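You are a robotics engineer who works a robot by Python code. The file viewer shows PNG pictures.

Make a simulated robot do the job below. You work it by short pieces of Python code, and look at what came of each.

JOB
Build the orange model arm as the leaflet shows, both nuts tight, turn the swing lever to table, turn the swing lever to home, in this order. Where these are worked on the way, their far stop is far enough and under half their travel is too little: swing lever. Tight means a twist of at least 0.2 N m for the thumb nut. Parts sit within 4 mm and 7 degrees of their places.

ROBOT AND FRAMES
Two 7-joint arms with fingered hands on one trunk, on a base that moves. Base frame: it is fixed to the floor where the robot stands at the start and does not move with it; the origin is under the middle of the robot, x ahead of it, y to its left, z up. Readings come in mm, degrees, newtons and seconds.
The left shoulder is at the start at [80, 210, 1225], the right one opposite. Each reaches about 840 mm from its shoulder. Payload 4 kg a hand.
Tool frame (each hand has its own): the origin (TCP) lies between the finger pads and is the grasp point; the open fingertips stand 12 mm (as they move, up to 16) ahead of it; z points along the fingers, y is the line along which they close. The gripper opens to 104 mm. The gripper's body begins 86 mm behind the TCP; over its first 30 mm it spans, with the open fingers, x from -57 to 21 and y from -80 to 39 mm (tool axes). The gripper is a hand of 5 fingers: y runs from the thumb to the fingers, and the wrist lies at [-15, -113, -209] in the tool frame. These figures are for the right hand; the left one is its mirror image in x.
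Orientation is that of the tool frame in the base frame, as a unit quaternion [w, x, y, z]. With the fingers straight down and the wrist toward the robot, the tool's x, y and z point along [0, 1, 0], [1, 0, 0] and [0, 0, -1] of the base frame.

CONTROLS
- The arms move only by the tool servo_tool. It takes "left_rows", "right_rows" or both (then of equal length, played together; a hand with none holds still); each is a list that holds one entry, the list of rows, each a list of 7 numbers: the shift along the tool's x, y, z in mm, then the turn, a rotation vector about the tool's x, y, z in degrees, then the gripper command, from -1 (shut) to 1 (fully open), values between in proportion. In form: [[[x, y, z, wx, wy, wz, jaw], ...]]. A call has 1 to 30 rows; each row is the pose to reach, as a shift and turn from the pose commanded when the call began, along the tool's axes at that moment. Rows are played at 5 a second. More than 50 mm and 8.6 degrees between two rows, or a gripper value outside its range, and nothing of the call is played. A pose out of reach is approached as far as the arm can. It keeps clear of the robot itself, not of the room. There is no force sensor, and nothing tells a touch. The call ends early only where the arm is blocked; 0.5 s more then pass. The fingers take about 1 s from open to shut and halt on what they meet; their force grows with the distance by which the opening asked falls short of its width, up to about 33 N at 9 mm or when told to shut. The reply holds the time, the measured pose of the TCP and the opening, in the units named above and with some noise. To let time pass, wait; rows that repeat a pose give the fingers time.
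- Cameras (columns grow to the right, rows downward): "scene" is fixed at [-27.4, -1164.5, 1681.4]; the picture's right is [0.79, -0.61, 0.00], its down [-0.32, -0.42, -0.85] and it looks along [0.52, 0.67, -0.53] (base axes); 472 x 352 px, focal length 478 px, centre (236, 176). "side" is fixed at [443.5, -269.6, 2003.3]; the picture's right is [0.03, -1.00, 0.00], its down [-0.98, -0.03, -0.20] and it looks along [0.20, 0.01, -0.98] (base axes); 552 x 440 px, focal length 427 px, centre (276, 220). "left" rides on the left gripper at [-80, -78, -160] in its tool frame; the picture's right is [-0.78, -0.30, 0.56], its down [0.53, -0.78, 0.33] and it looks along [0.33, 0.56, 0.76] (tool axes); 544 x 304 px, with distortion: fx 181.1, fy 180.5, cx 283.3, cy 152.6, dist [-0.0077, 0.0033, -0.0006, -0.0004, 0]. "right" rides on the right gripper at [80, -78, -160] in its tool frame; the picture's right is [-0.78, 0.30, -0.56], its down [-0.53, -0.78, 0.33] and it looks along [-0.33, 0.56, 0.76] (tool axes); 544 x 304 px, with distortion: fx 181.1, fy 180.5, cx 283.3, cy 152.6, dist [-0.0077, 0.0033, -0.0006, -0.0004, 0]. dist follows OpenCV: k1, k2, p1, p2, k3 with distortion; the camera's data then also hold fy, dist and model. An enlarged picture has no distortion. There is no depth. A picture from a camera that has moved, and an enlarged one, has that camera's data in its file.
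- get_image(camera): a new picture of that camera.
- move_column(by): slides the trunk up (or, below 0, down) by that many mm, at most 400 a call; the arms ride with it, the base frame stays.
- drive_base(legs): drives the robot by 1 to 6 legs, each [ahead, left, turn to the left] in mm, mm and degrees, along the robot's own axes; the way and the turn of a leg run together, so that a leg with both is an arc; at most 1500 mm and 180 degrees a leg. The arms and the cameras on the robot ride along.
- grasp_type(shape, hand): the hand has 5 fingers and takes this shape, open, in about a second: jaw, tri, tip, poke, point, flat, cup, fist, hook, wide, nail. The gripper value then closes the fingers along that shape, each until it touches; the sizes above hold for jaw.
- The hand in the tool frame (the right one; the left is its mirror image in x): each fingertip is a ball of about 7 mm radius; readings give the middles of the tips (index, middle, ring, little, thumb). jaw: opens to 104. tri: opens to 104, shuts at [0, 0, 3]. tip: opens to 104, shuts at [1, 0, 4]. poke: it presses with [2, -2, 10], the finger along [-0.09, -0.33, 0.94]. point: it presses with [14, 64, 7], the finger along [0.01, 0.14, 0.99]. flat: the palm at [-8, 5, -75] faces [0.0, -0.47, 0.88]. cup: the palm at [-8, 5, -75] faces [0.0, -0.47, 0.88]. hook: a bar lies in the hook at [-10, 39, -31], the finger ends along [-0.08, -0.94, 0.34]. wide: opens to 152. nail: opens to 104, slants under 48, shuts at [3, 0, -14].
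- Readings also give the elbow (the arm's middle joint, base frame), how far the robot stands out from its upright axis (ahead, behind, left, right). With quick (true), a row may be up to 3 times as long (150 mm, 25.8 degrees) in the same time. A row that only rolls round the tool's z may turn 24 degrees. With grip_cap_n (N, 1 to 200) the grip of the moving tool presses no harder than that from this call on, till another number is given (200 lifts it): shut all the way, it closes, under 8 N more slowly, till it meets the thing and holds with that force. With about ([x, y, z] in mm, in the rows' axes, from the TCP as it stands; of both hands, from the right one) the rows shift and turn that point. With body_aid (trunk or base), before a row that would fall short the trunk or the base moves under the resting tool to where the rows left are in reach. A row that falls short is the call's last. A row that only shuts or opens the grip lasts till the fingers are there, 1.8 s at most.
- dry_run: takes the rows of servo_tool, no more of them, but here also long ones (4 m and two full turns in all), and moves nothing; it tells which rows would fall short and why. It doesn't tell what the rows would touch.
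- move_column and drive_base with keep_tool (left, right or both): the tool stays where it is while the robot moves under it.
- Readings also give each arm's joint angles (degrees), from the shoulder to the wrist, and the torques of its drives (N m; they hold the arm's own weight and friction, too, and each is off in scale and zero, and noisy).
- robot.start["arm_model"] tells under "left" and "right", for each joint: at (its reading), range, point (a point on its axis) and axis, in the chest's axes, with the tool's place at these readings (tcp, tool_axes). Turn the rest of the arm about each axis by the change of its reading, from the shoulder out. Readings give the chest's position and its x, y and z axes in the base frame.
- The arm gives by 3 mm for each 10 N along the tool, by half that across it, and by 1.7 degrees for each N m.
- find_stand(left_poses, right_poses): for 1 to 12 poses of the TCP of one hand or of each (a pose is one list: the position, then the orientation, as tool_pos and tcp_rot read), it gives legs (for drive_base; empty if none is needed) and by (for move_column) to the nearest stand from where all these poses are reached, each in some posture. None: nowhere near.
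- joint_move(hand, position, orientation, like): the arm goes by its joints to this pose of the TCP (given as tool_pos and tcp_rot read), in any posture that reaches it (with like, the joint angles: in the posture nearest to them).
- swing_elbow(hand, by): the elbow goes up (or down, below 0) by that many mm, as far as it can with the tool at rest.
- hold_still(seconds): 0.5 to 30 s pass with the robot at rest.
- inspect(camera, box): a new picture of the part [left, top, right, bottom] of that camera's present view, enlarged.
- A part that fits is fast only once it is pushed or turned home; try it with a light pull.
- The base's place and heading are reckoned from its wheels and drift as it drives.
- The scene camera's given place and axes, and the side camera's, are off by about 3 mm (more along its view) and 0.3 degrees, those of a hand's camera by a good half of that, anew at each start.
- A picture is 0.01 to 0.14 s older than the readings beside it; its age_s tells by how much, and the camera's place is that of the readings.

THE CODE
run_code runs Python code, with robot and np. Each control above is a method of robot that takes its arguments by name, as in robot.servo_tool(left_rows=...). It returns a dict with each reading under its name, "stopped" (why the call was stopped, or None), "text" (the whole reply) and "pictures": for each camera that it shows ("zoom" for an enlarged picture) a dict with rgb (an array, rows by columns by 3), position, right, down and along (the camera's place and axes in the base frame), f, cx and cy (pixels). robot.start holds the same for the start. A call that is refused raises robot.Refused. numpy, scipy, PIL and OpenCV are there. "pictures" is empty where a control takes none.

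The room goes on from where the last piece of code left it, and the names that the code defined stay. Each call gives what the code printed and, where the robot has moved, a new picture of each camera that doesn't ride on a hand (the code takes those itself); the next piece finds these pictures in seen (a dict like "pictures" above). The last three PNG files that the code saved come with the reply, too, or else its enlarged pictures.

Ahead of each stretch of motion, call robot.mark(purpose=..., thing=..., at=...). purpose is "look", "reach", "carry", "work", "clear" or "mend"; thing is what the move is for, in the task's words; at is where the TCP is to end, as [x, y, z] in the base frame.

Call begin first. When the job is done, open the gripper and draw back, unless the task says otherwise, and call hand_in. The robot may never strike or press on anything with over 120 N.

Request:
begin()

```text
The code runs in /workdir/runs/start0.
t: 0.0
left_tool_pos: [528.6, 82.4, 1095.9]
left_tcp_rot: [-0.001, 0.706, 0.708, 0.001]
left_gripper_width: 103.8
left_shape: jaw
left_fingertips: [[-5.9, 58.1, 3.1], [10.8, 58.8, 4.9], [27.5, 60.2, -0.2], [43.3, 57.0, -19.3], [-0.2, -58.3, 2.1]]
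left_joint angles: [-23.6, 54.0, 6.3, 98.9, -17.7, -115.4, 5.2]
left_joint torques: [-0.67, 12.5, -1.14, 3.5, 0.1, 0.65, 0.0]
left_elbow: [291.9, 113.4, 1030.4]
right_tool_pos: [467.7, -364.8, 1185.6]
right_tcp_rot: [-0.001, 0.707, 0.707, 0.0]
right_gripper_width: 103.8
right_shape: jaw
right_fingertips: [[6.0, 57.8, 3.1], [-10.9, 59.1, 4.3], [-27.8, 59.1, 0.1], [-42.5, 56.8, -19.2], [0.1, -59.3, 2.5]]
right_joint angles: [56.6, 75.3, -29.1, 98.4, 58.9, -115.4, 12.8]
right_joint torques: [0.44, 13.34, 2.99, 0.9, -0.15, 0.85, 0.01]
right_elbow: [229.0, -452.5, 1132.1]
trunk travel left (down, up): [-600.0, 240.0]
robot x, y, heading: [1.4, 1.2, -0.2]
stands out: [605.0, 270.0, 293.0, 525.0]
chest position: [3.5, -1.2, 1224.6]
chest axes: [[1.0, 0.0, -0.0027], [0.0, 1.0, 0.0013], [0.0027, -0.0013, 1.0]]
at 0 s; pictures: scene, side
```

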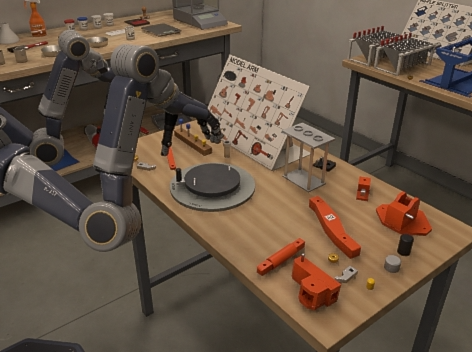

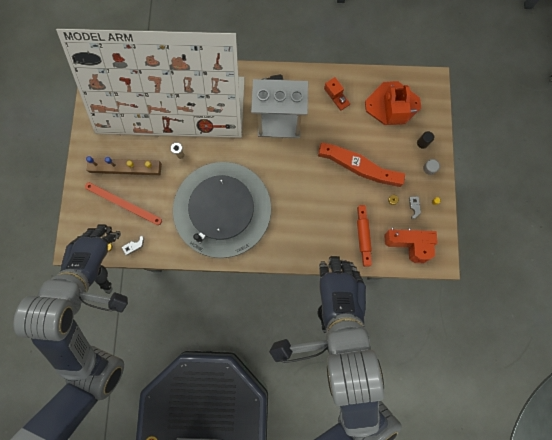

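```python
from PIL import Image
import os
print(os.getcwd())
print(robot.start.keys())
r=robot.inspect(camera="side", box=[50,20,250,145])
print(r.keys()); print(r['text'])
z=r['pictures']['zoom']; print(z['rgb'].shape, {k:v for k,v in z.items() if k!='rgb'})
```

```text
/workdir/runs/start0
dict_keys(['stopped', 'text', 't', 'left_tool_pos', 'left_tcp_rot', 'left_gripper_width', 'left_shape', 'left_fingertips', 'left_joint angles', 'left_joint torques', 'left_elbow', 'right_tool_pos', 'right_tcp_rot', 'right_gripper_width', 'right_shape', 'right_fingertips', 'right_joint angles', 'right_joint torques', 'right_elbow', 'trunk travel left (down, up)', 'robot x, y, heading', 'stands out', 'chest position', 'chest axes', 'pictures', 'arm_model'])
dict_keys(['stopped', 'text', '2.76 times; it has an f, cx and cy of its own', 'pictures'])
2.76 times; it has an f, cx and cy of its own
(440, 552, 3) {'position': array([ 443.5, -269.6, 2003.3]), 'right': array([ 0.0316, -0.9995,  0.    ]), 'down': array([-0.9798, -0.031 , -0.1976]), 'along': array([ 0.1975,  0.0062, -0.9803]), 'f': 1177.3, 'cx': 623.8, 'cy': 599.5, 'age_s': 0.105}
at 0 s; pictures: 002_zoom.png
```

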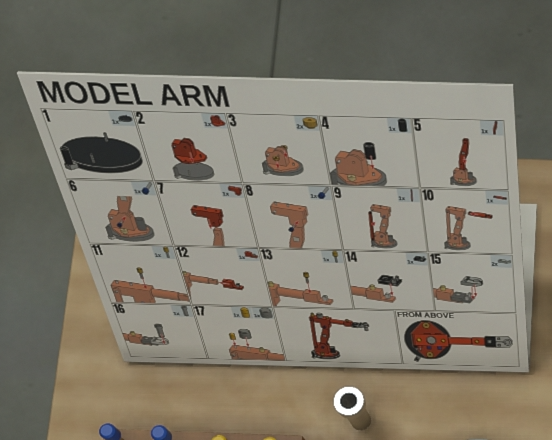

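```python
def zoom(cam, box, name=None, scale=2):
    r=robot.inspect(camera=cam, box=[int(b) for b in box]) 
    z=r['pictures']['zoom']
    if name:
        im=Image.fromarray(z['rgb']); im=im.resize((int(im.width*scale),int(im.height*scale)),Image.LANCZOS); im.save(name)
    return z
z=zoom('side',[60,50,152,123],'a.png')
z=zoom('side',[150,52,242,125],'b.png')
z=zoom('side',[75,80,167,153],'c.png')
```

```text
at 0 s; pictures: a.png, b.png, c.png
```

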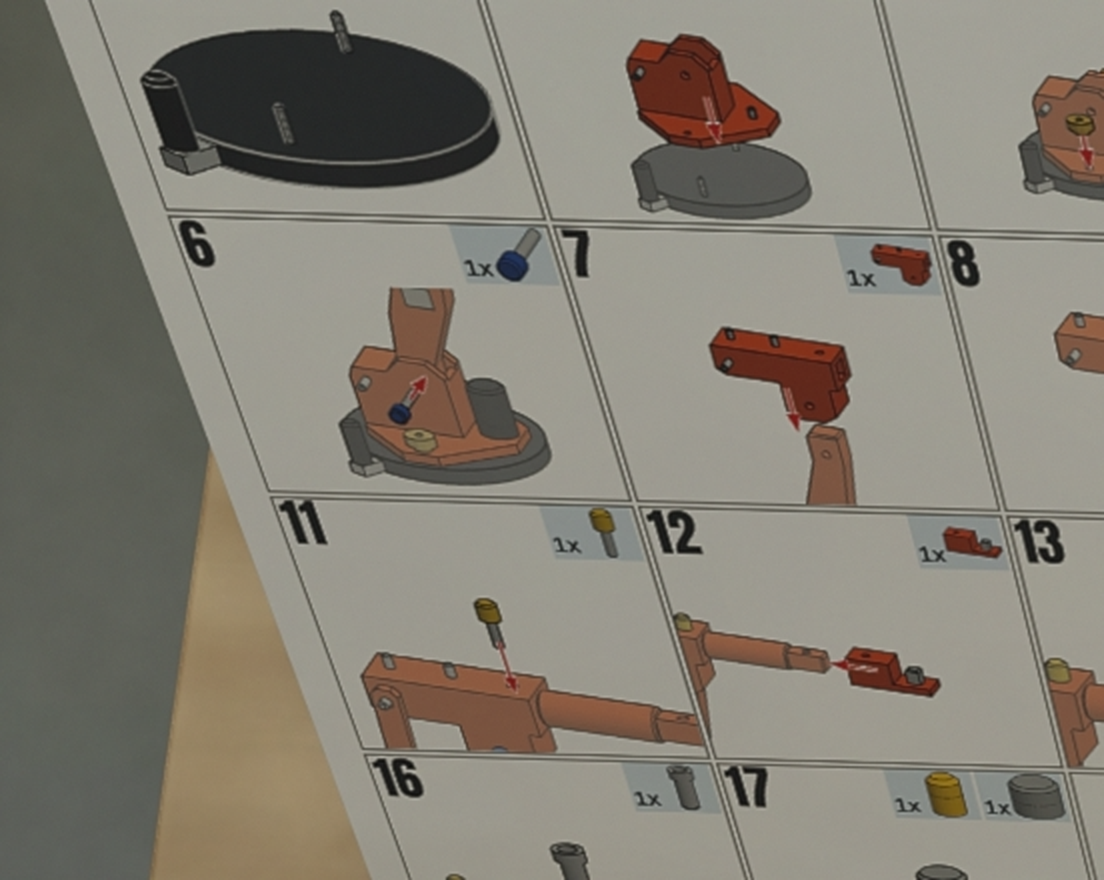

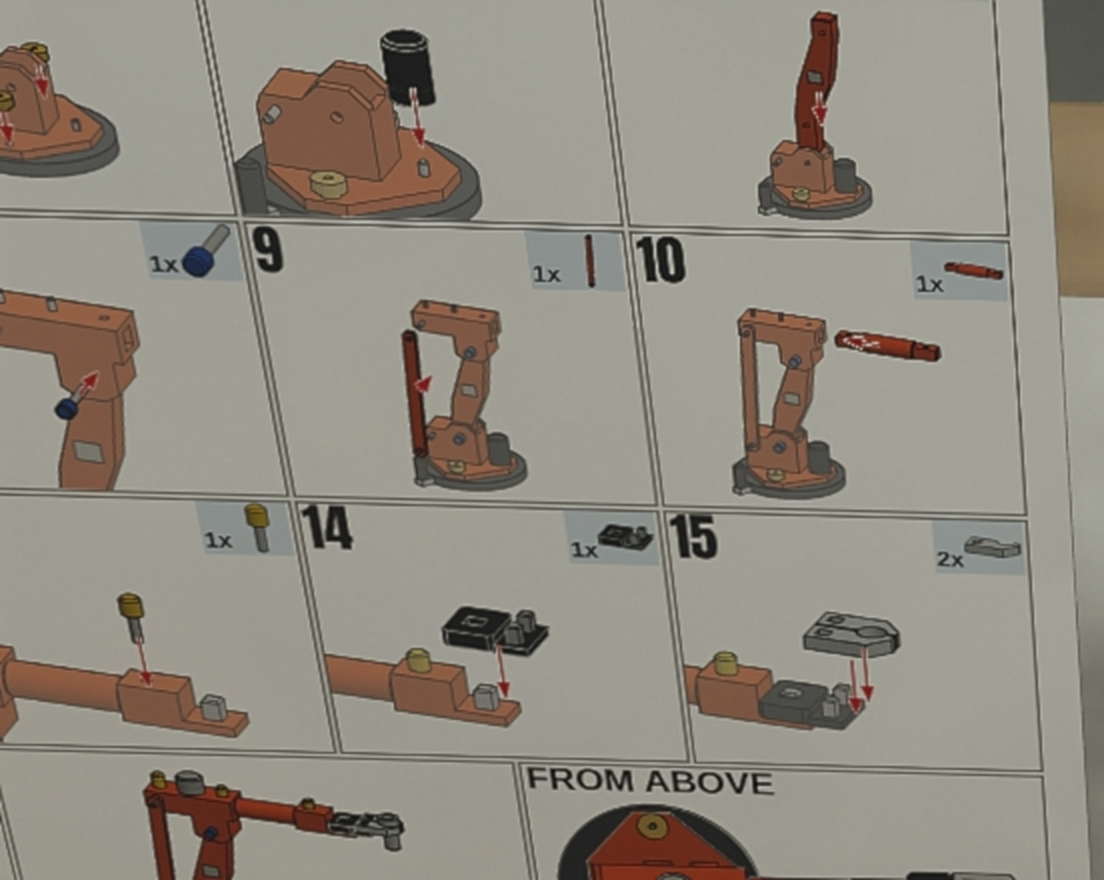

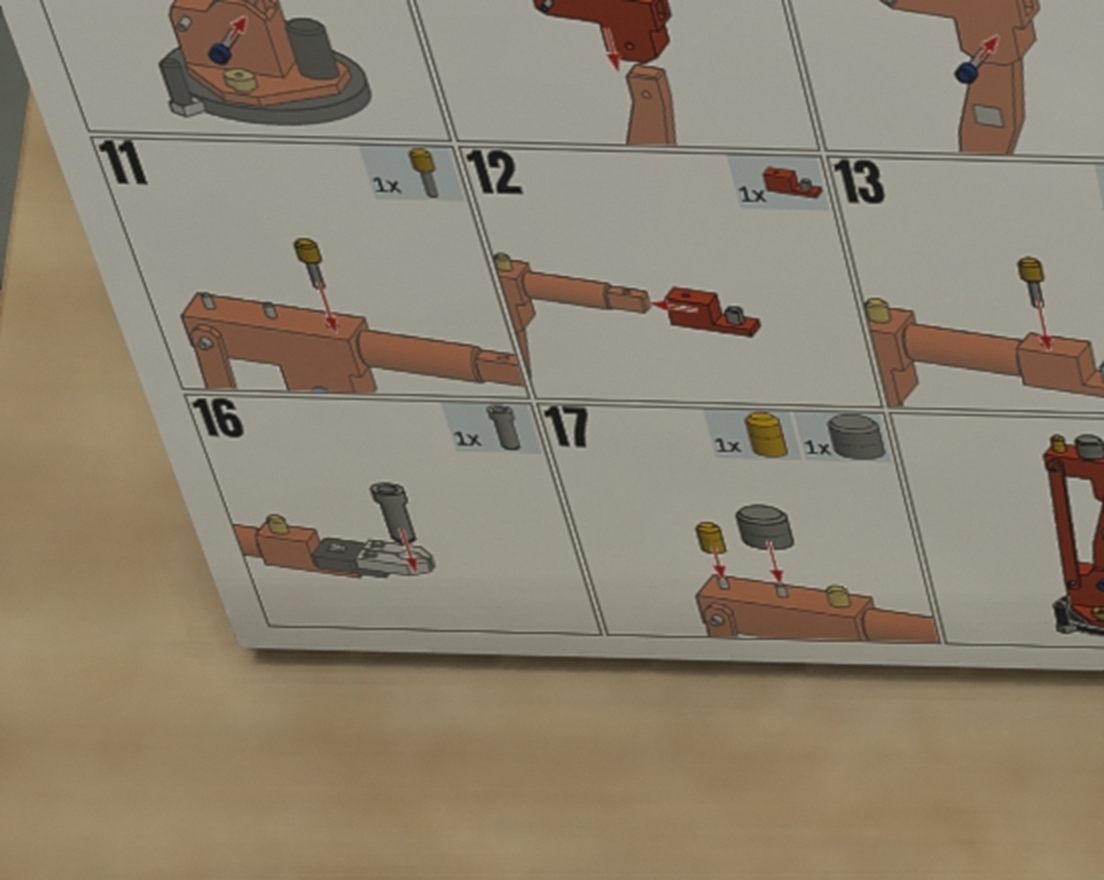

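```python
z=zoom('side',[155,85,247,158],'a.png')
z=zoom('scene',[205,55,290,118],'b.png')
z=zoom('scene',[215,100,310,172],'c.png')
```

```text
at 0 s; pictures: a.png, b.png, c.png
```

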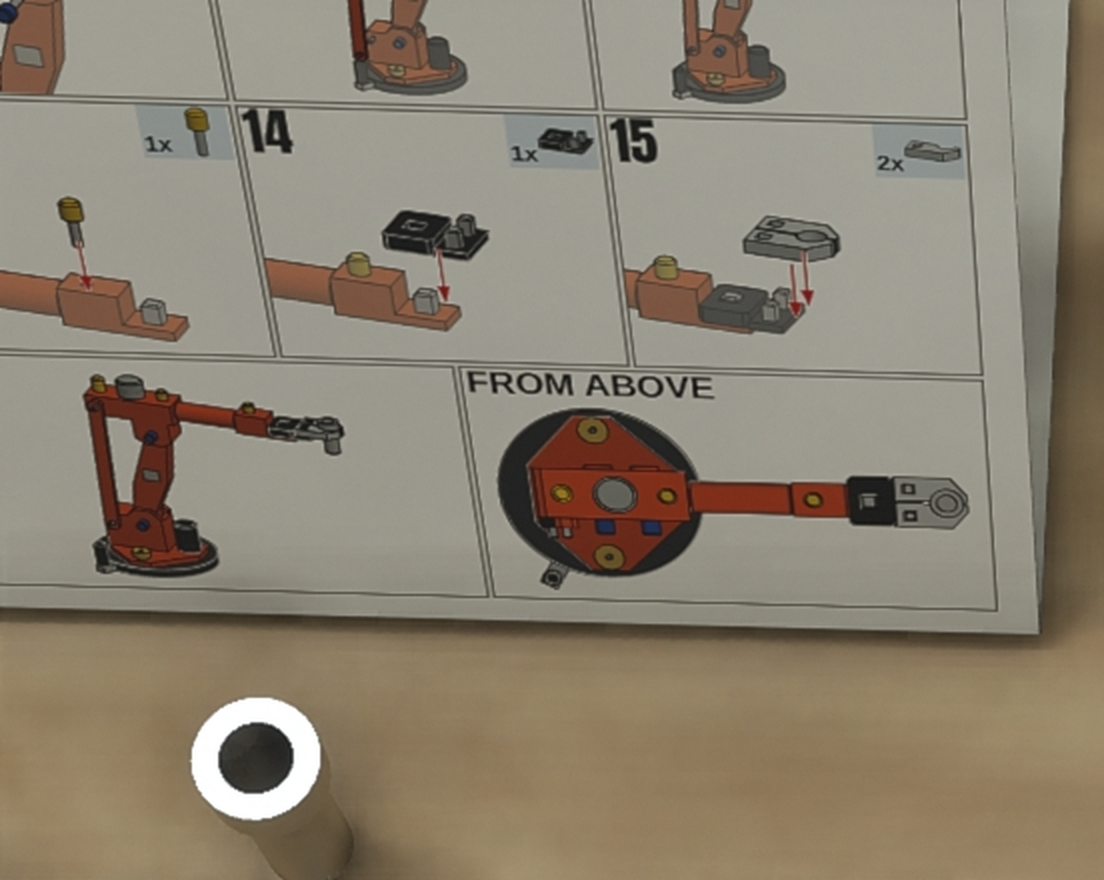

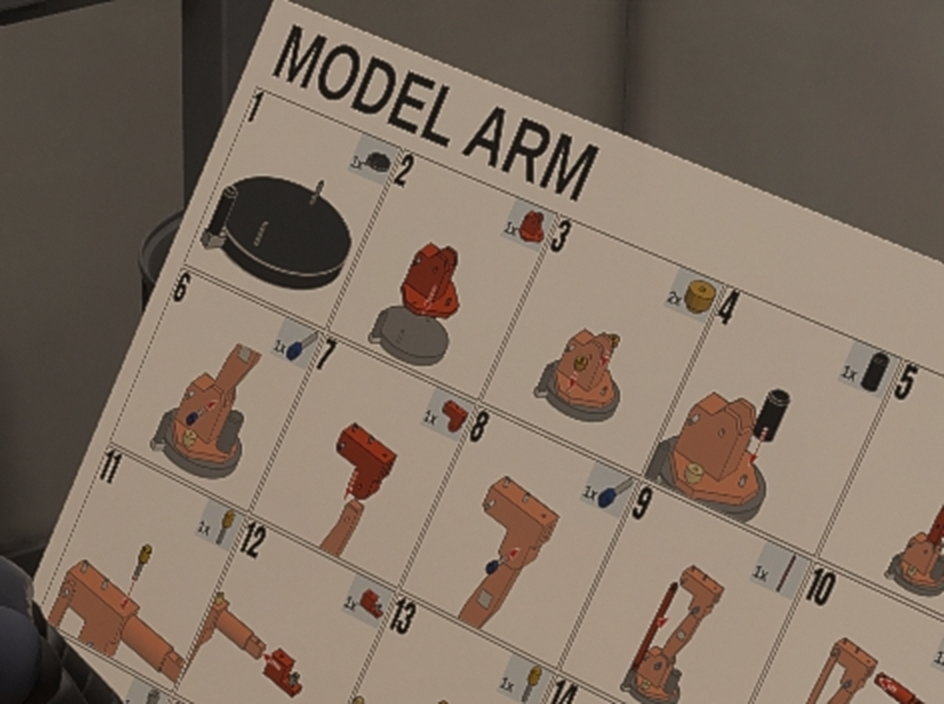

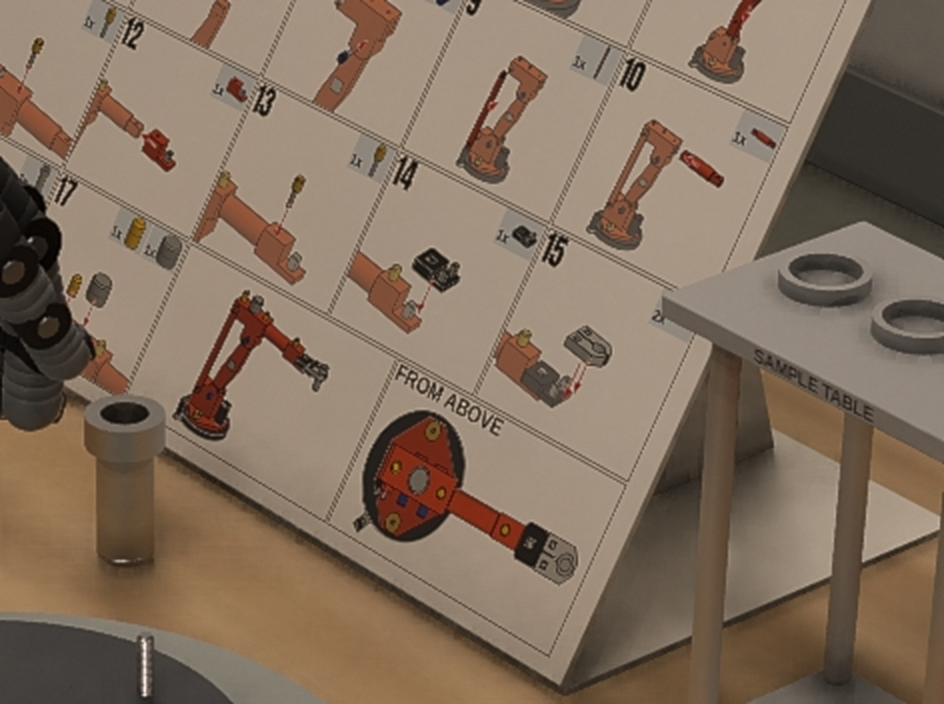

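```python
z=zoom('side',[50,130,280,290],'a.png')
z=zoom('side',[290,60,470,290],'b.png')
z=zoom('scene',[240,160,440,320],'c.png')
```

```text
at 0 s; pictures: a.png, b.png, c.png
```

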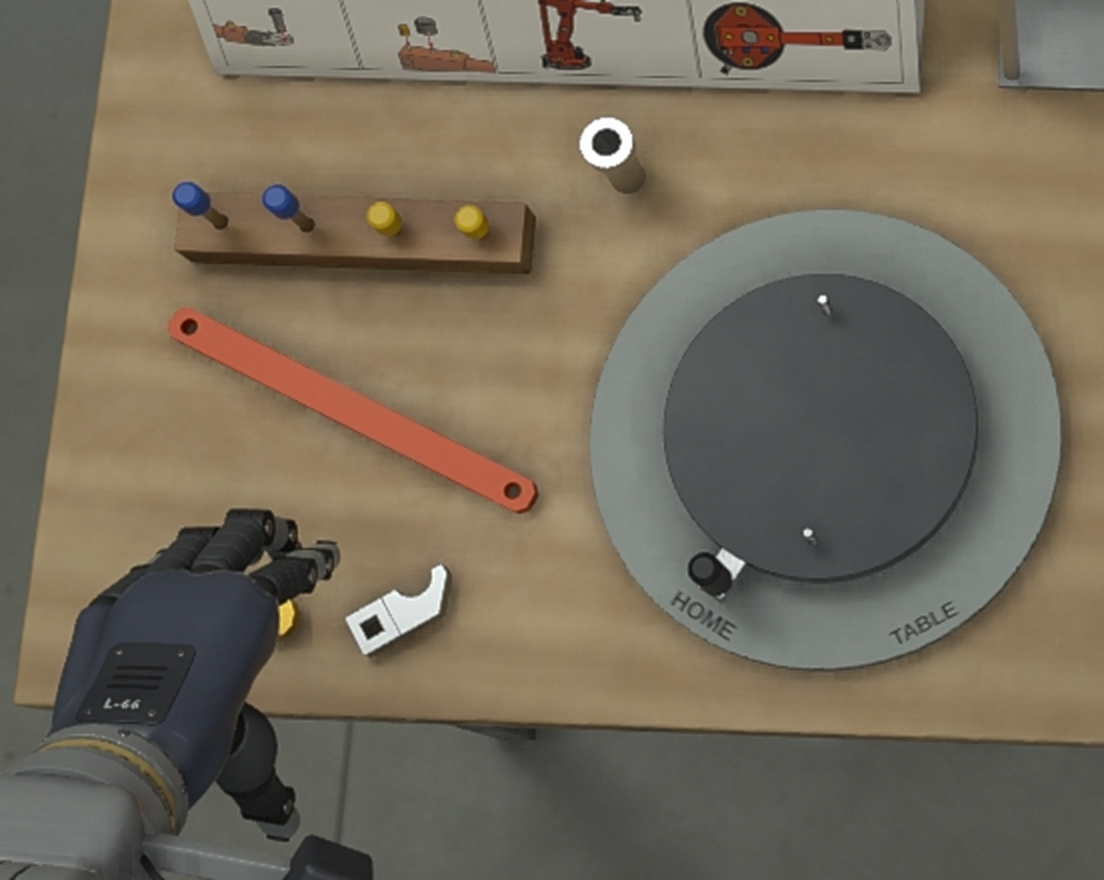

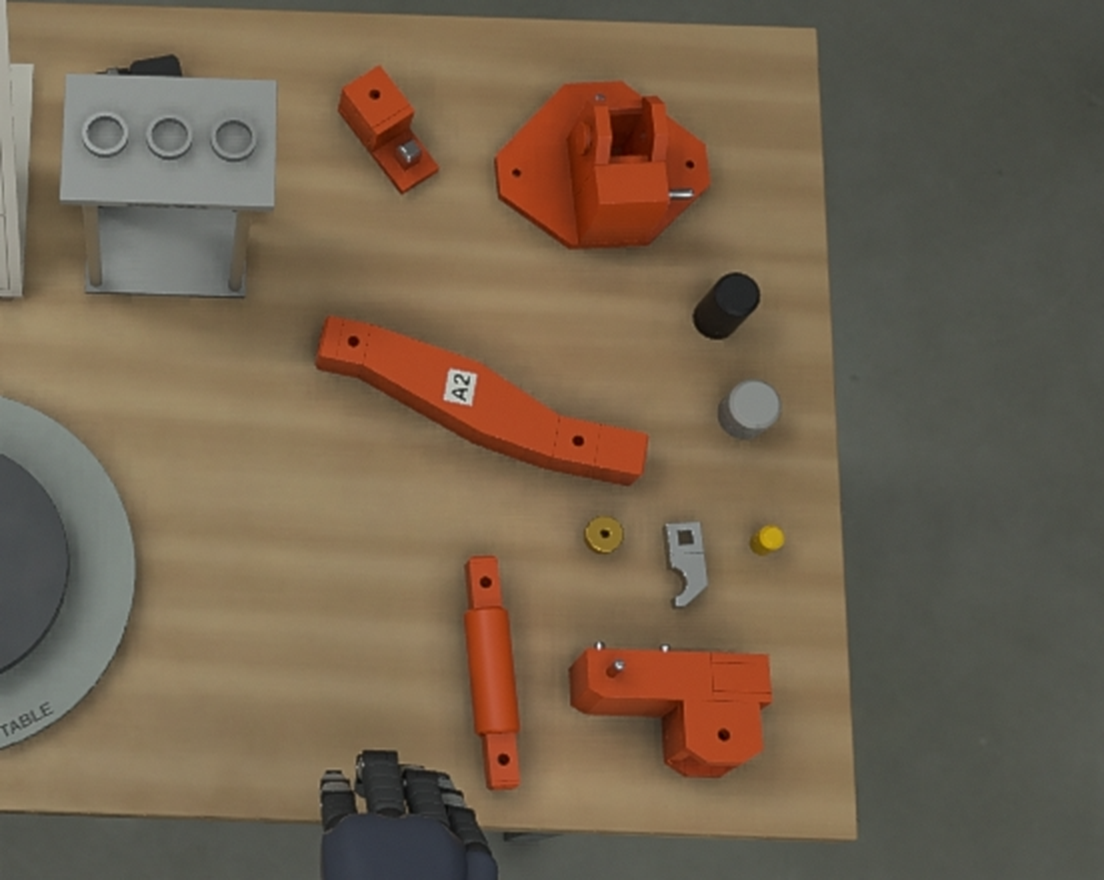

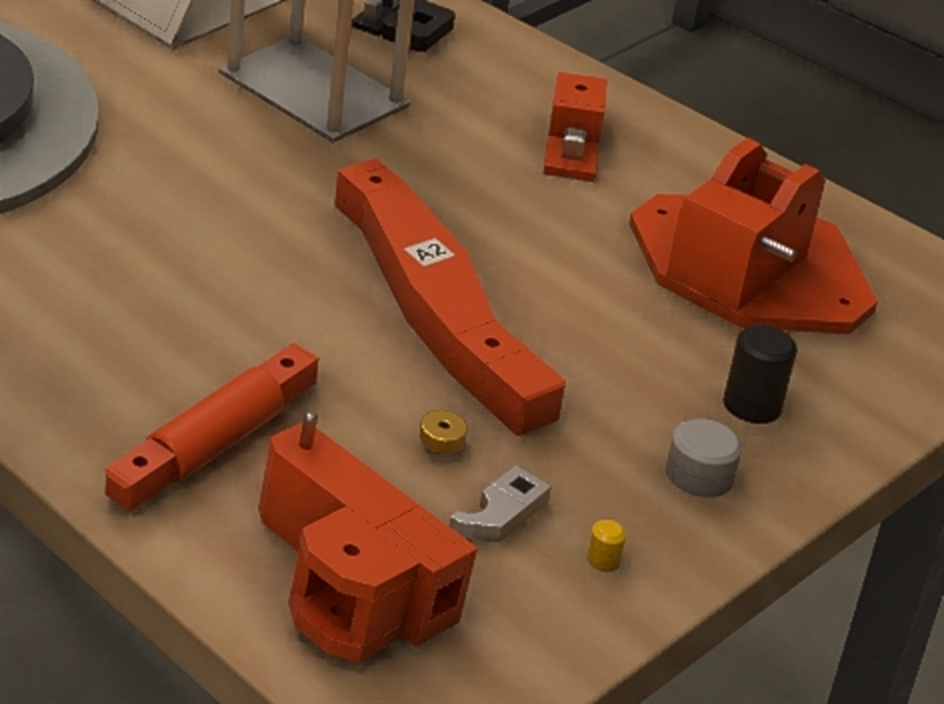

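```python
z=zoom('side',[350,72,430,136],'a.png')
z=zoom('scene',[365,180,440,240],'b.png')
z=zoom('scene',[275,245,365,315],'c.png')
```

```text
at 0 s; pictures: a.png, b.png, c.png
```

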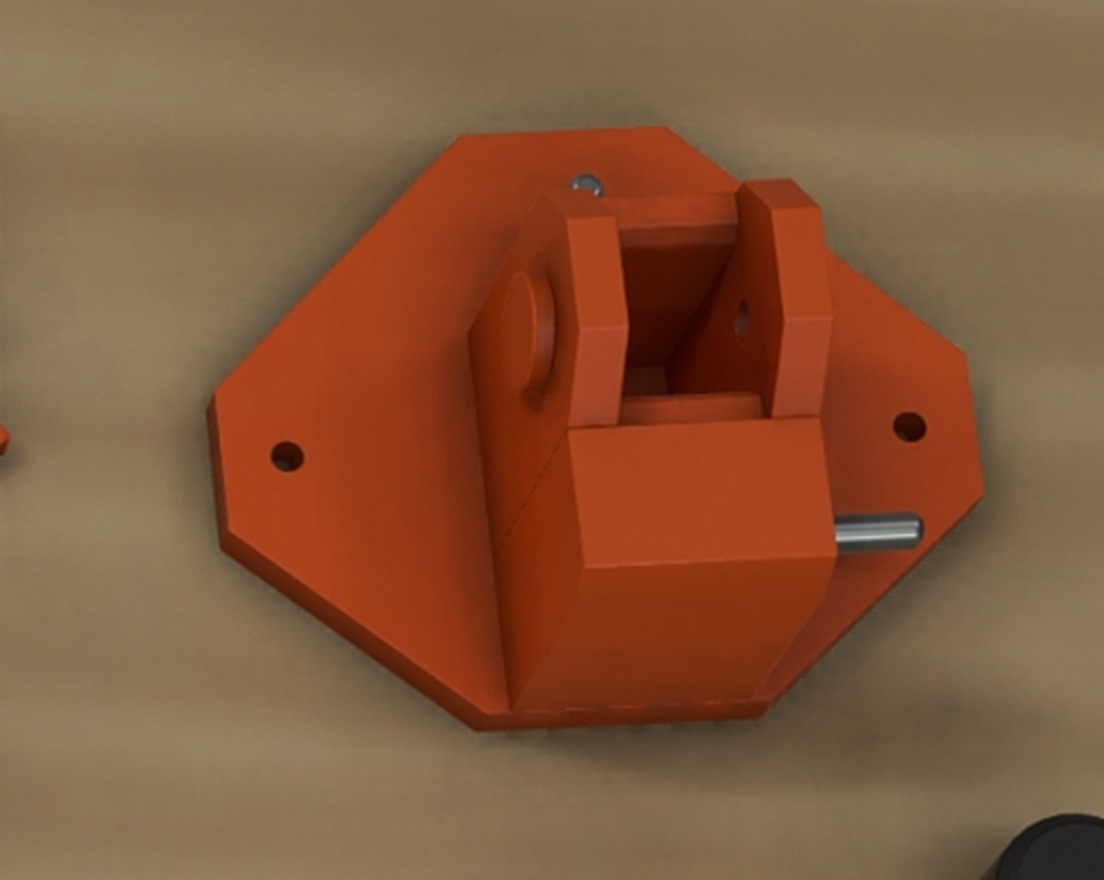

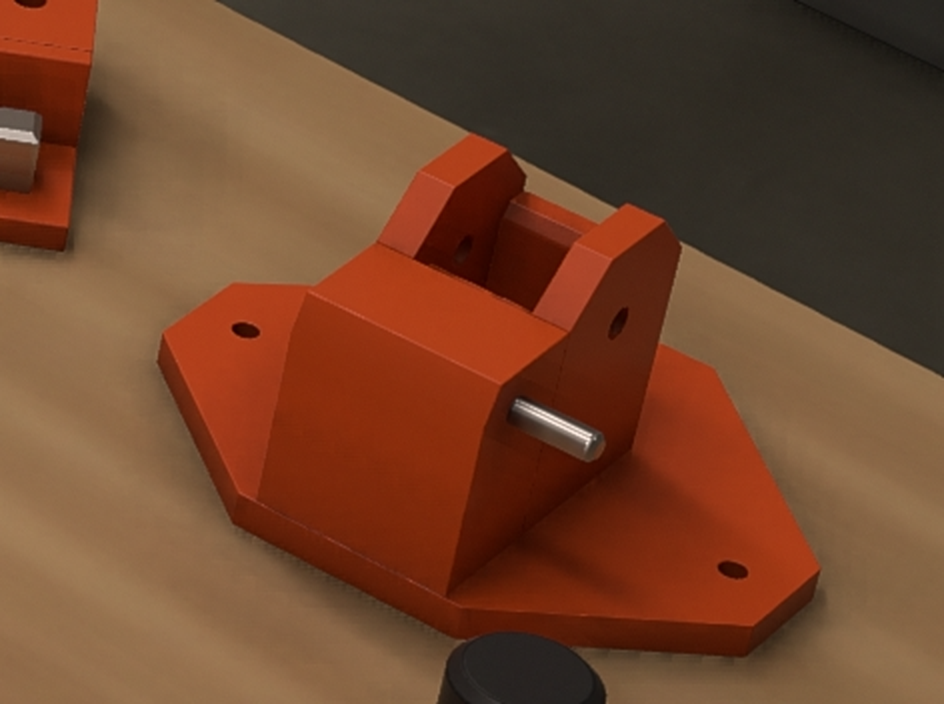

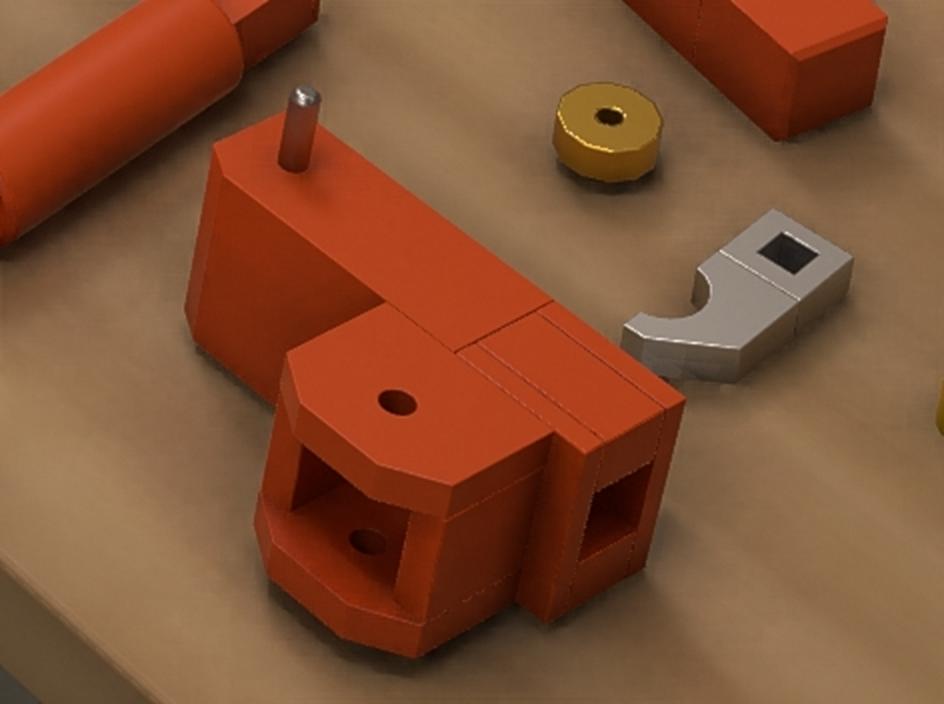

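```python
z=zoom('scene',[120,120,270,230],'a.png')
z=zoom('scene',[270,115,380,200],'b.png')
z=zoom('side',[245,60,355,145],'c.png')
```

```text
at 0 s; pictures: a.png, b.png, c.png
```

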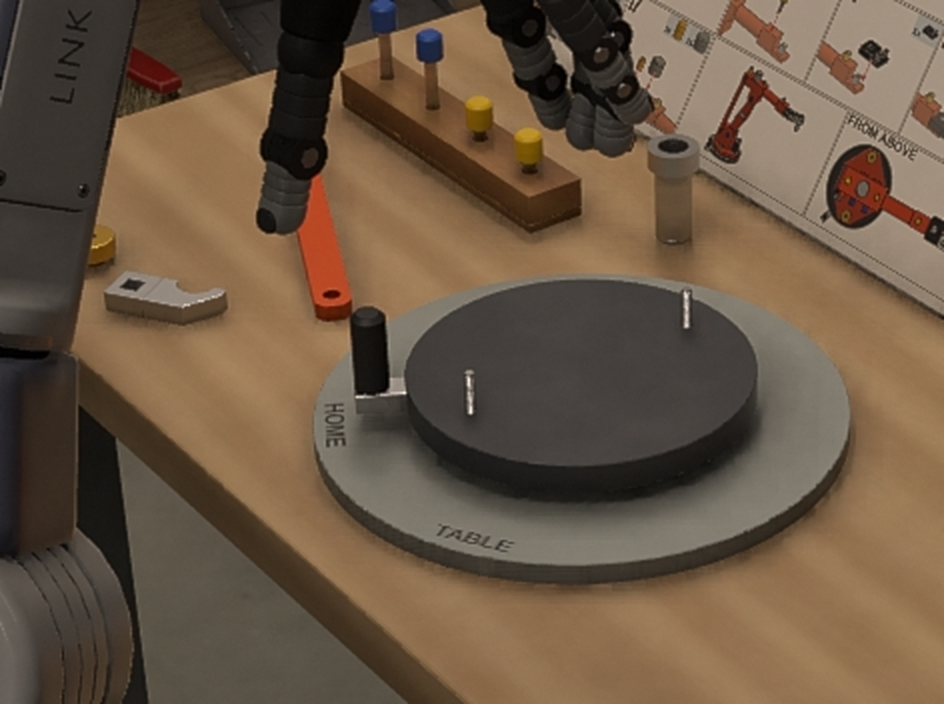

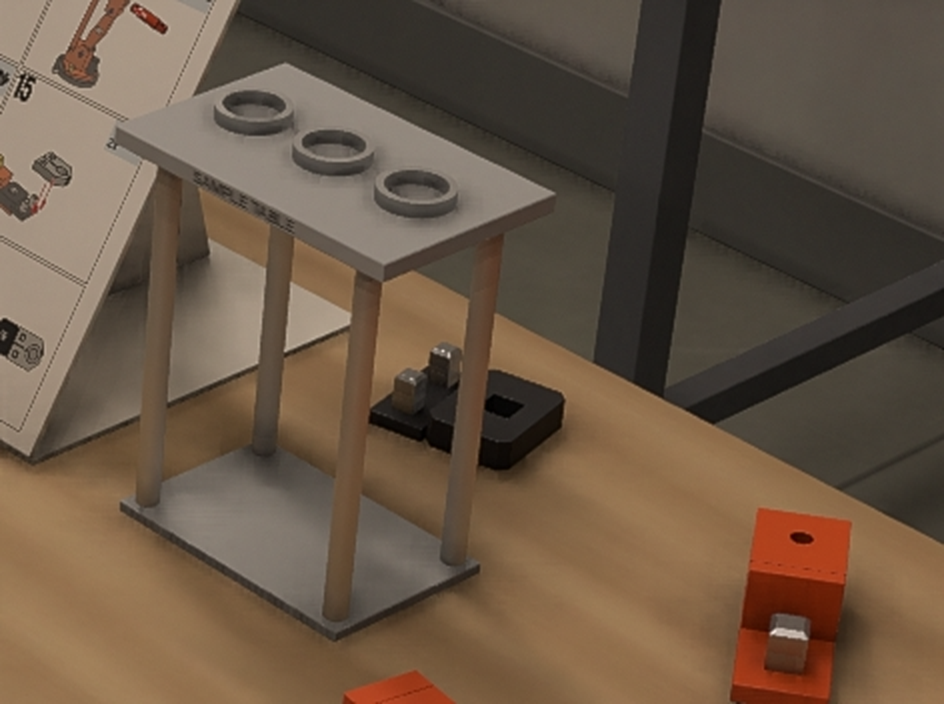

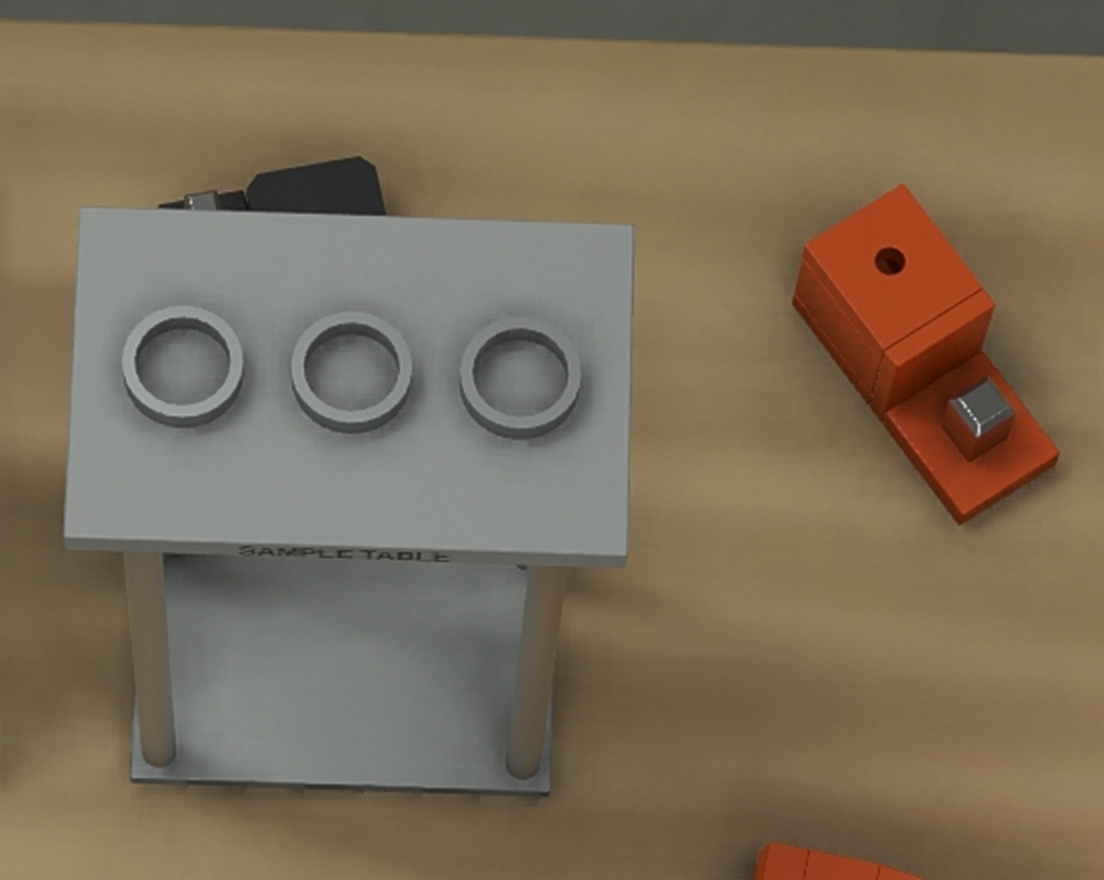

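```python
import cv2, json
from scipy.spatial.transform import Rotation as Rot
from scipy.optimize import least_squares
np.set_printoptions(precision=2, suppress=True, linewidth=160)
Z={}
def zoom(cam, box, name=None, scale=2, gamma=1.0):
    r=robot.inspect(camera=cam, box=[int(b) for b in box]) 
    z=r['pictures']['zoom']; z['cam']=cam; z['s']=scale
    if name:
        a=z['rgb']
        if gamma!=1: a=(255*(a/255.)**gamma).astype(np.uint8)
        im=Image.fromarray(a); im=im.resize((int(im.width*scale),int(im.height*scale)),Image.LANCZOS); im.save(name+'.png')
        Z[name]=z
    return z
def ray(z,u,v):
    s=z.get('s',1)
    d=z['along']+z['right']*(u/s-z['cx'])/z['f']+z['down']*(v/s-z['cy'])/z['f']
    return np.array(z['position'],float), d/np.linalg.norm(d)
def tri(*obs):
    A=np.zeros((3,3)); b=np.zeros(3); rs=[ray(*o) for o in obs]
    for p,d in rs:
        M=np.eye(3)-np.outer(d,d); A+=M; b+=M@p
    x=np.linalg.solve(A,b)
    return x, [round(float(np.linalg.norm(np.cross(x-p,d))),2) for p,d in rs]
def onz(z,u,v,h):
    p,d=ray(z,u,v); return p+d*(h-p[2])/d[2]
def proj(z,P):
    s=z.get('s',1); q=np.array(P,float)-z['position']
    w=q@z['along']; return np.stack([(q@z['right'])/w*z['f']+z['cx'],(q@z['down'])/w*z['f']+z['cy']],-1)*s
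zoom('side',[350,72,430,136]); 
A=zoom('side',[350,72,430,136]); B=zoom('scene',[365,180,440,240])
Z['base_side']=A; Z['base_scene']=B
print(tri((A,287,456),(B,245,329)))
print(tri((A,909,426),(B,732,569)))
print(tri((A,584,569),(B,309,290)))
print(tri((A,836,556),(B,502,386)))
print(tri((A,475,731),(B,233,522)))
print(robot.start['arm_model'])
for c in ['scene','side']:
    print({k:v for k,v in robot.start['pictures'][c].items() if k!='rgb'})
print(robot.start['pictures'].keys())
```

```text
(array([1022.56, -525.87,  855.42]), [0.79, 0.79])
(array([1034.04, -657.62,  854.98]), [0.52, 0.52])
(array([ 970.32, -571.64,  915.5 ]), [0.21, 0.21])
(array([ 975.  , -622.09,  914.67]), [0.32, 0.32])
(array([ 966.28, -566.98,  845.93]), [0.54, 0.54])
{'left': {'at': [-23.57, 53.97, 6.34, 98.89, -17.72, -115.43, 5.16], 'range': [[-107.0, 107.0], [-66.0, 124.0], [-147.0, 147.0], [2.0, 147.0], [-164.0, 164.0], [-115.0, 115.0], [-172.0, 172.0]], 'point': [[76.5, 211.6, 70.0], [76.7, 211.5, 0.0], [143.6, 182.4, -52.7], [288.0, 116.9, -191.8], [315.3, 116.1, -97.6], [408.4, 99.8, 83.2], [450.8, 99.7, 27.4]], 'axis': [[-0.0027, 0.0013, 1.0], [-0.3999, -0.9166, 0.0001], [-0.7428, 0.3241, 0.5858], [-0.3382, -0.9368, 0.0896], [-0.4561, 0.0799, -0.8863], [-0.0716, -0.996, -0.0529], [-0.6052, 0.0012, 0.796]], 'slides': [False, False, False, False, False, False, False], 'tcp': [522.8, 84.5, -125.5], 'tool_axes': [[0.0, 1.0, -0.0015], [1.0, 0.0, 0.0043], [0.0043, -0.0015, -1.0]]}, 'right': {'at': [56.57, 75.27, -29.06, 98.43, 58.93, -115.42, 12.77], 'range': [[-107.0, 107.0], [-66.0, 124.0], [-147.0, 147.0], [2.0, 147.0], [-164.0, 164.0], [-115.0, 115.0], [-172.0, 172.0]], 'point': [[76.5, -208.4, 70.6], [76.7, -208.5, 0.6], [124.7, -281.1, -22.1], [226.3, -452.4, -91.9], [256.6, -417.4, -5.5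], [346.7, -376.4, 172.9], [389.0, -376.5, 117.2]], 'axis': [[0.0027, -0.0013, -1.0], [-0.8345, -0.5509, -0.0015], [0.5335, -0.8074, -0.2518], [-0.6627, -0.5841, 0.4687], [0.4416, 0.2006, 0.8745], [0.176, -0.9751, 0.1348], [0.605, -0.0009, -0.7962]], 'slides': [False, False, False, False, False, False, False], 'tcp': [461.0, -361.7, -35.8], 'tool_axes': [[0.0, 1.0, -0.0011], [1.0, 0.0, 0.0041], [0.0041, -0.0011, -1.0]]}}
{'position': array([  -27.4, -1164.5,  1681.4]), 'right': array([ 0.79, -0.61,  0.  ]), 'down': array([-0.32, -0.42, -0.85]), 'along': array([ 0.52,  0.67, -0.53]), 'f': 477.7, 'cx': 236.0, 'cy': 176.0, 'age_s': 0.089}
{'position': array([ 443.5, -269.6, 2003.3]), 'right': array([ 0.03, -1.  ,  0.  ]), 'down': array([-0.98, -0.03, -0.2 ]), 'along': array([ 0.2 ,  0.01, -0.98]), 'f': 426.6, 'cx': 276.0, 'cy': 220.0, 'age_s': 0.105}
dict_keys(['scene', 'right', 'left', 'side'])
at 0 s; pictures: 018_zoom.png, 019_zoom.png, 020_zoom.png
```

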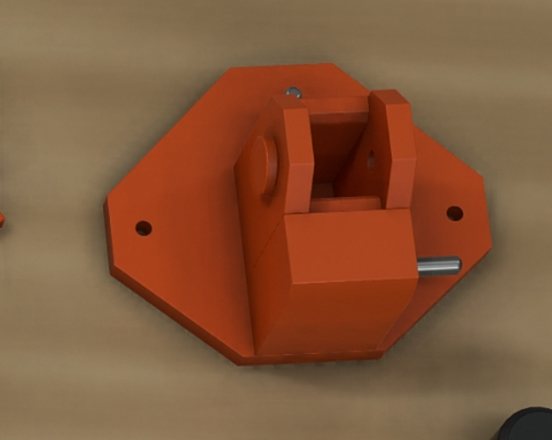

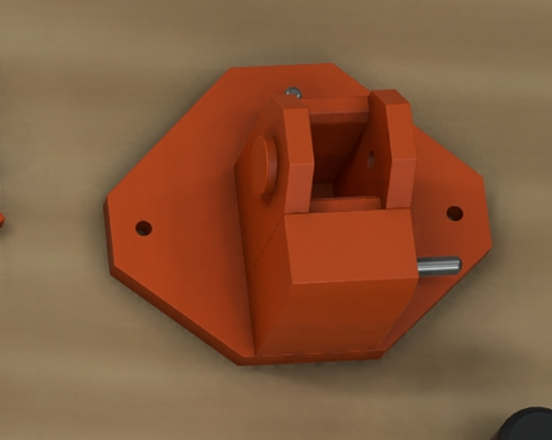

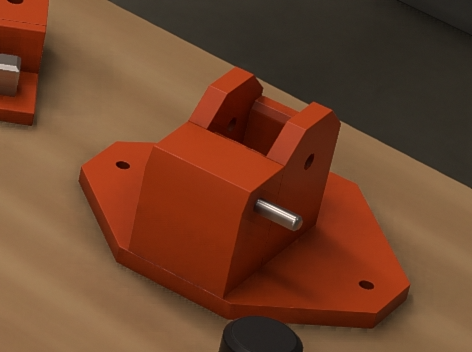

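```python
def save(a,name,scale=2,gamma=1.0):
    if gamma!=1: a=(255*(a/255.)**gamma).astype(np.uint8)
    im=Image.fromarray(a); im=im.resize((int(im.width*scale),int(im.height*scale)),Image.LANCZOS); im.save(name+'.png')
L=robot.start['pictures']['left']; R=robot.start['pictures']['right']
print({k:v for k,v in L.items() if k!='rgb'})
save(np.vstack([L['rgb'],R['rgb']]),'a')
zoom('side',[60,215,150,320],'b',gamma=0.7)
zoom('scene',[140,80,240,170],'c',gamma=0.7)
```

```text
{'position': array([ 449.7,   -0.3, 1257.7]), 'right': array([-0.3 , -0.77, -0.56]), 'down': array([-0.78,  0.54, -0.33]), 'along': array([ 0.56,  0.33, -0.76]), 'f': 181.1, 'cx': 283.3, 'cy': 152.6, 'fy': 180.5, 'dist': array([-0.01,  0.  , -0.  , -0.  ,  0.  ]), 'model': 'radial', 'age_s': 0.09}
at 0 s; pictures: a.png, b.png, c.png
```

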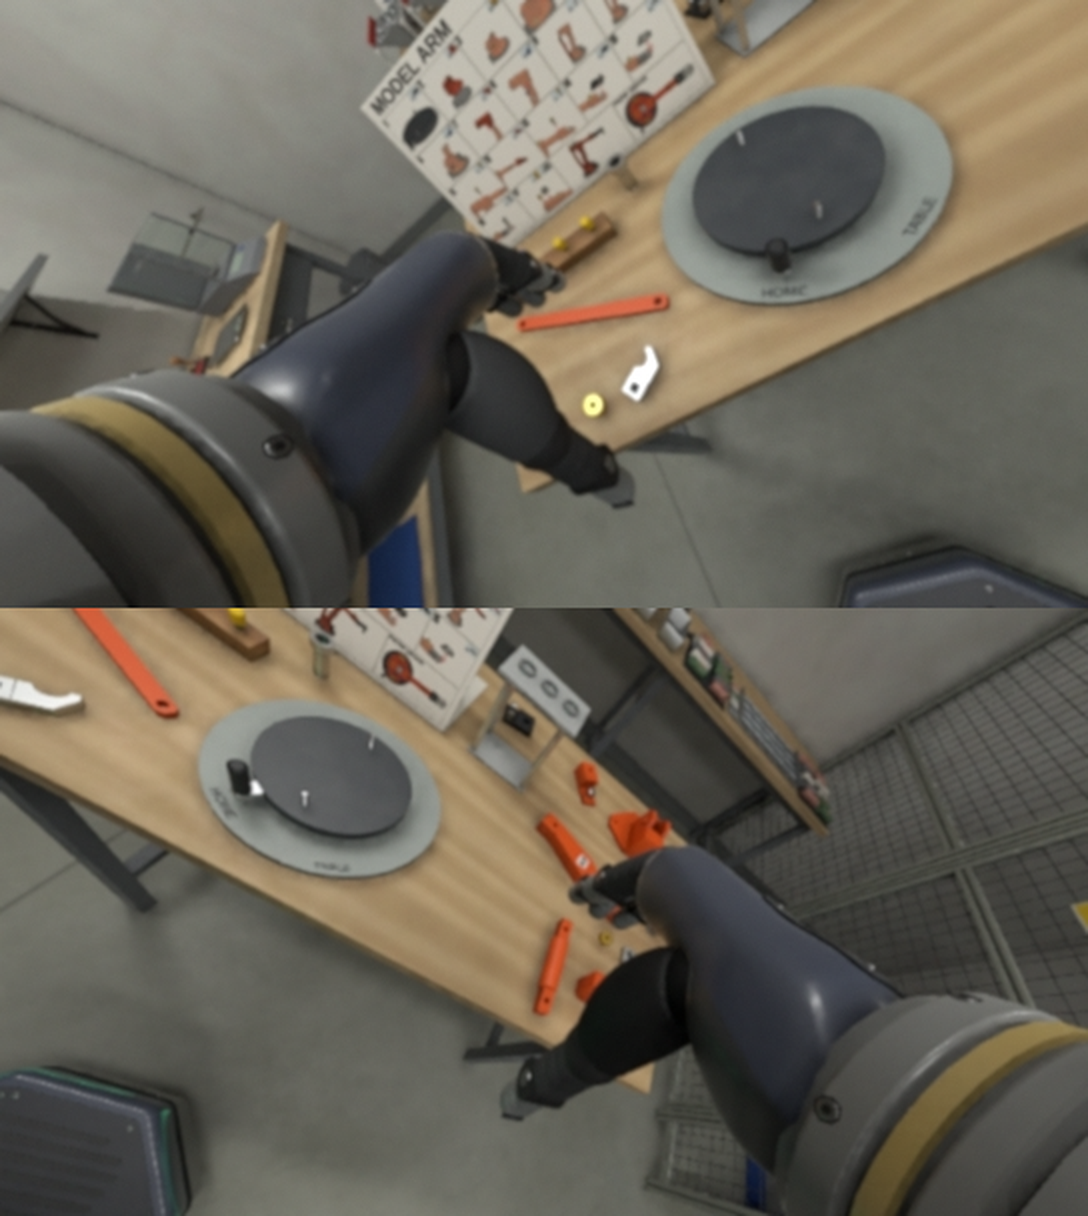

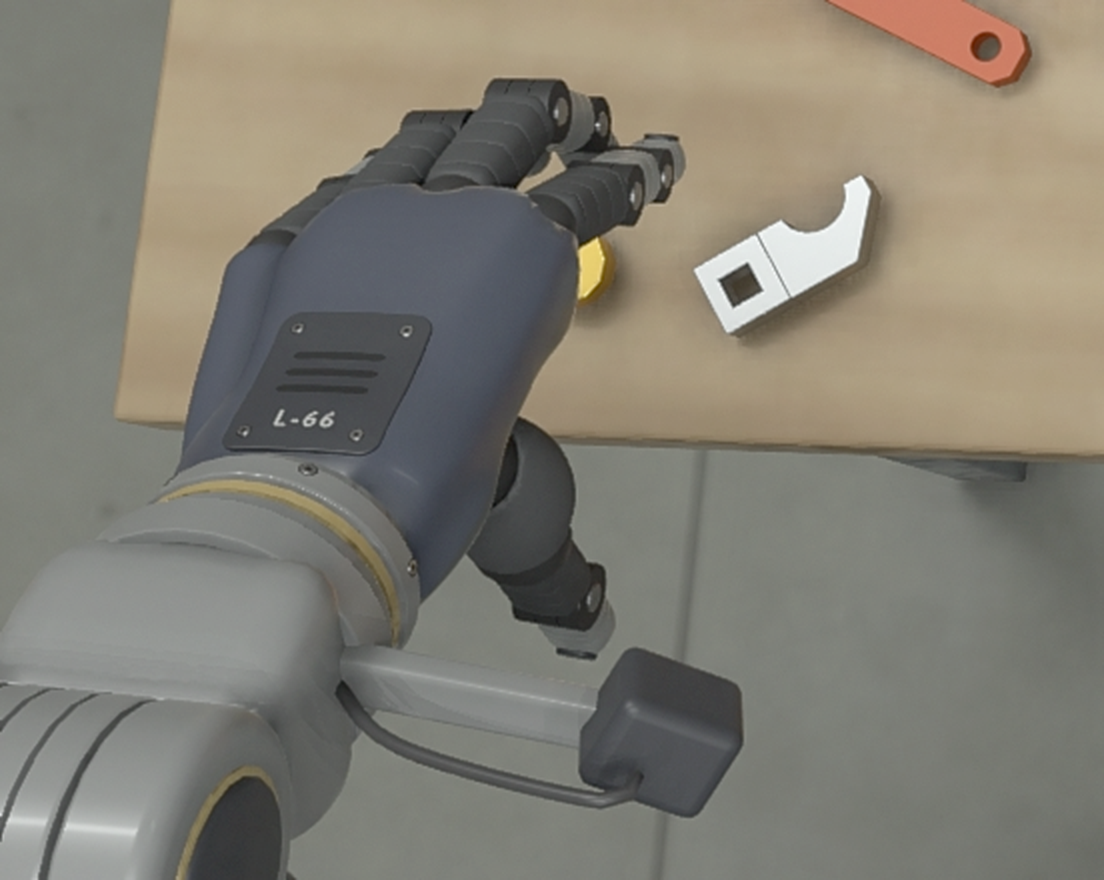

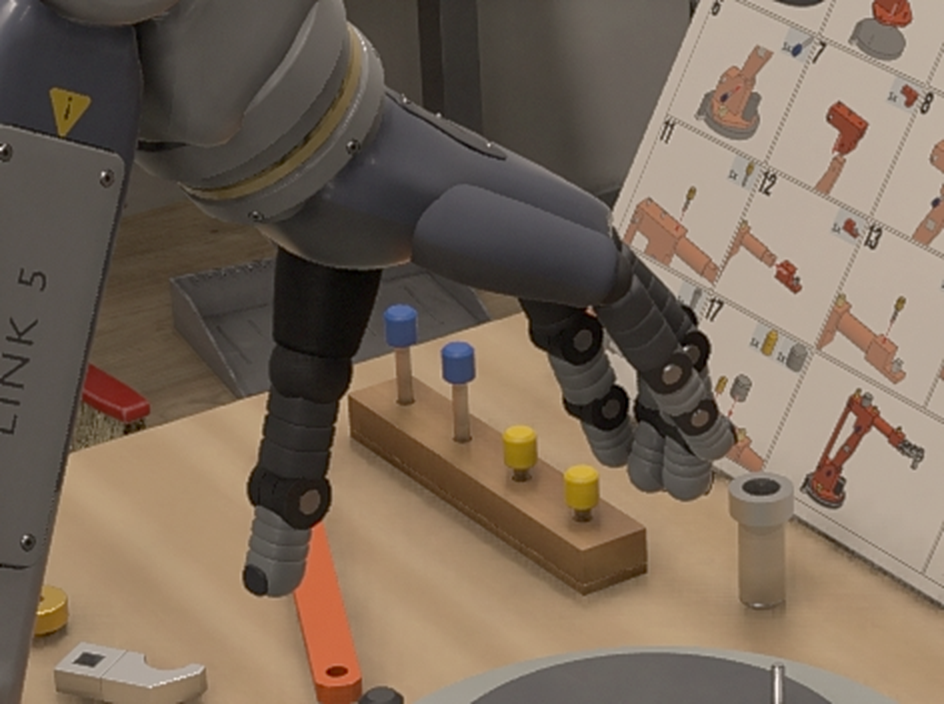

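```python
zoom('side',[170,168,275,252],'tt_side')
zoom('scene',[165,155,250,218],'tt_scene',gamma=0.7)
```

```text
at 0 s; pictures: tt_side.png, tt_scene.png
```

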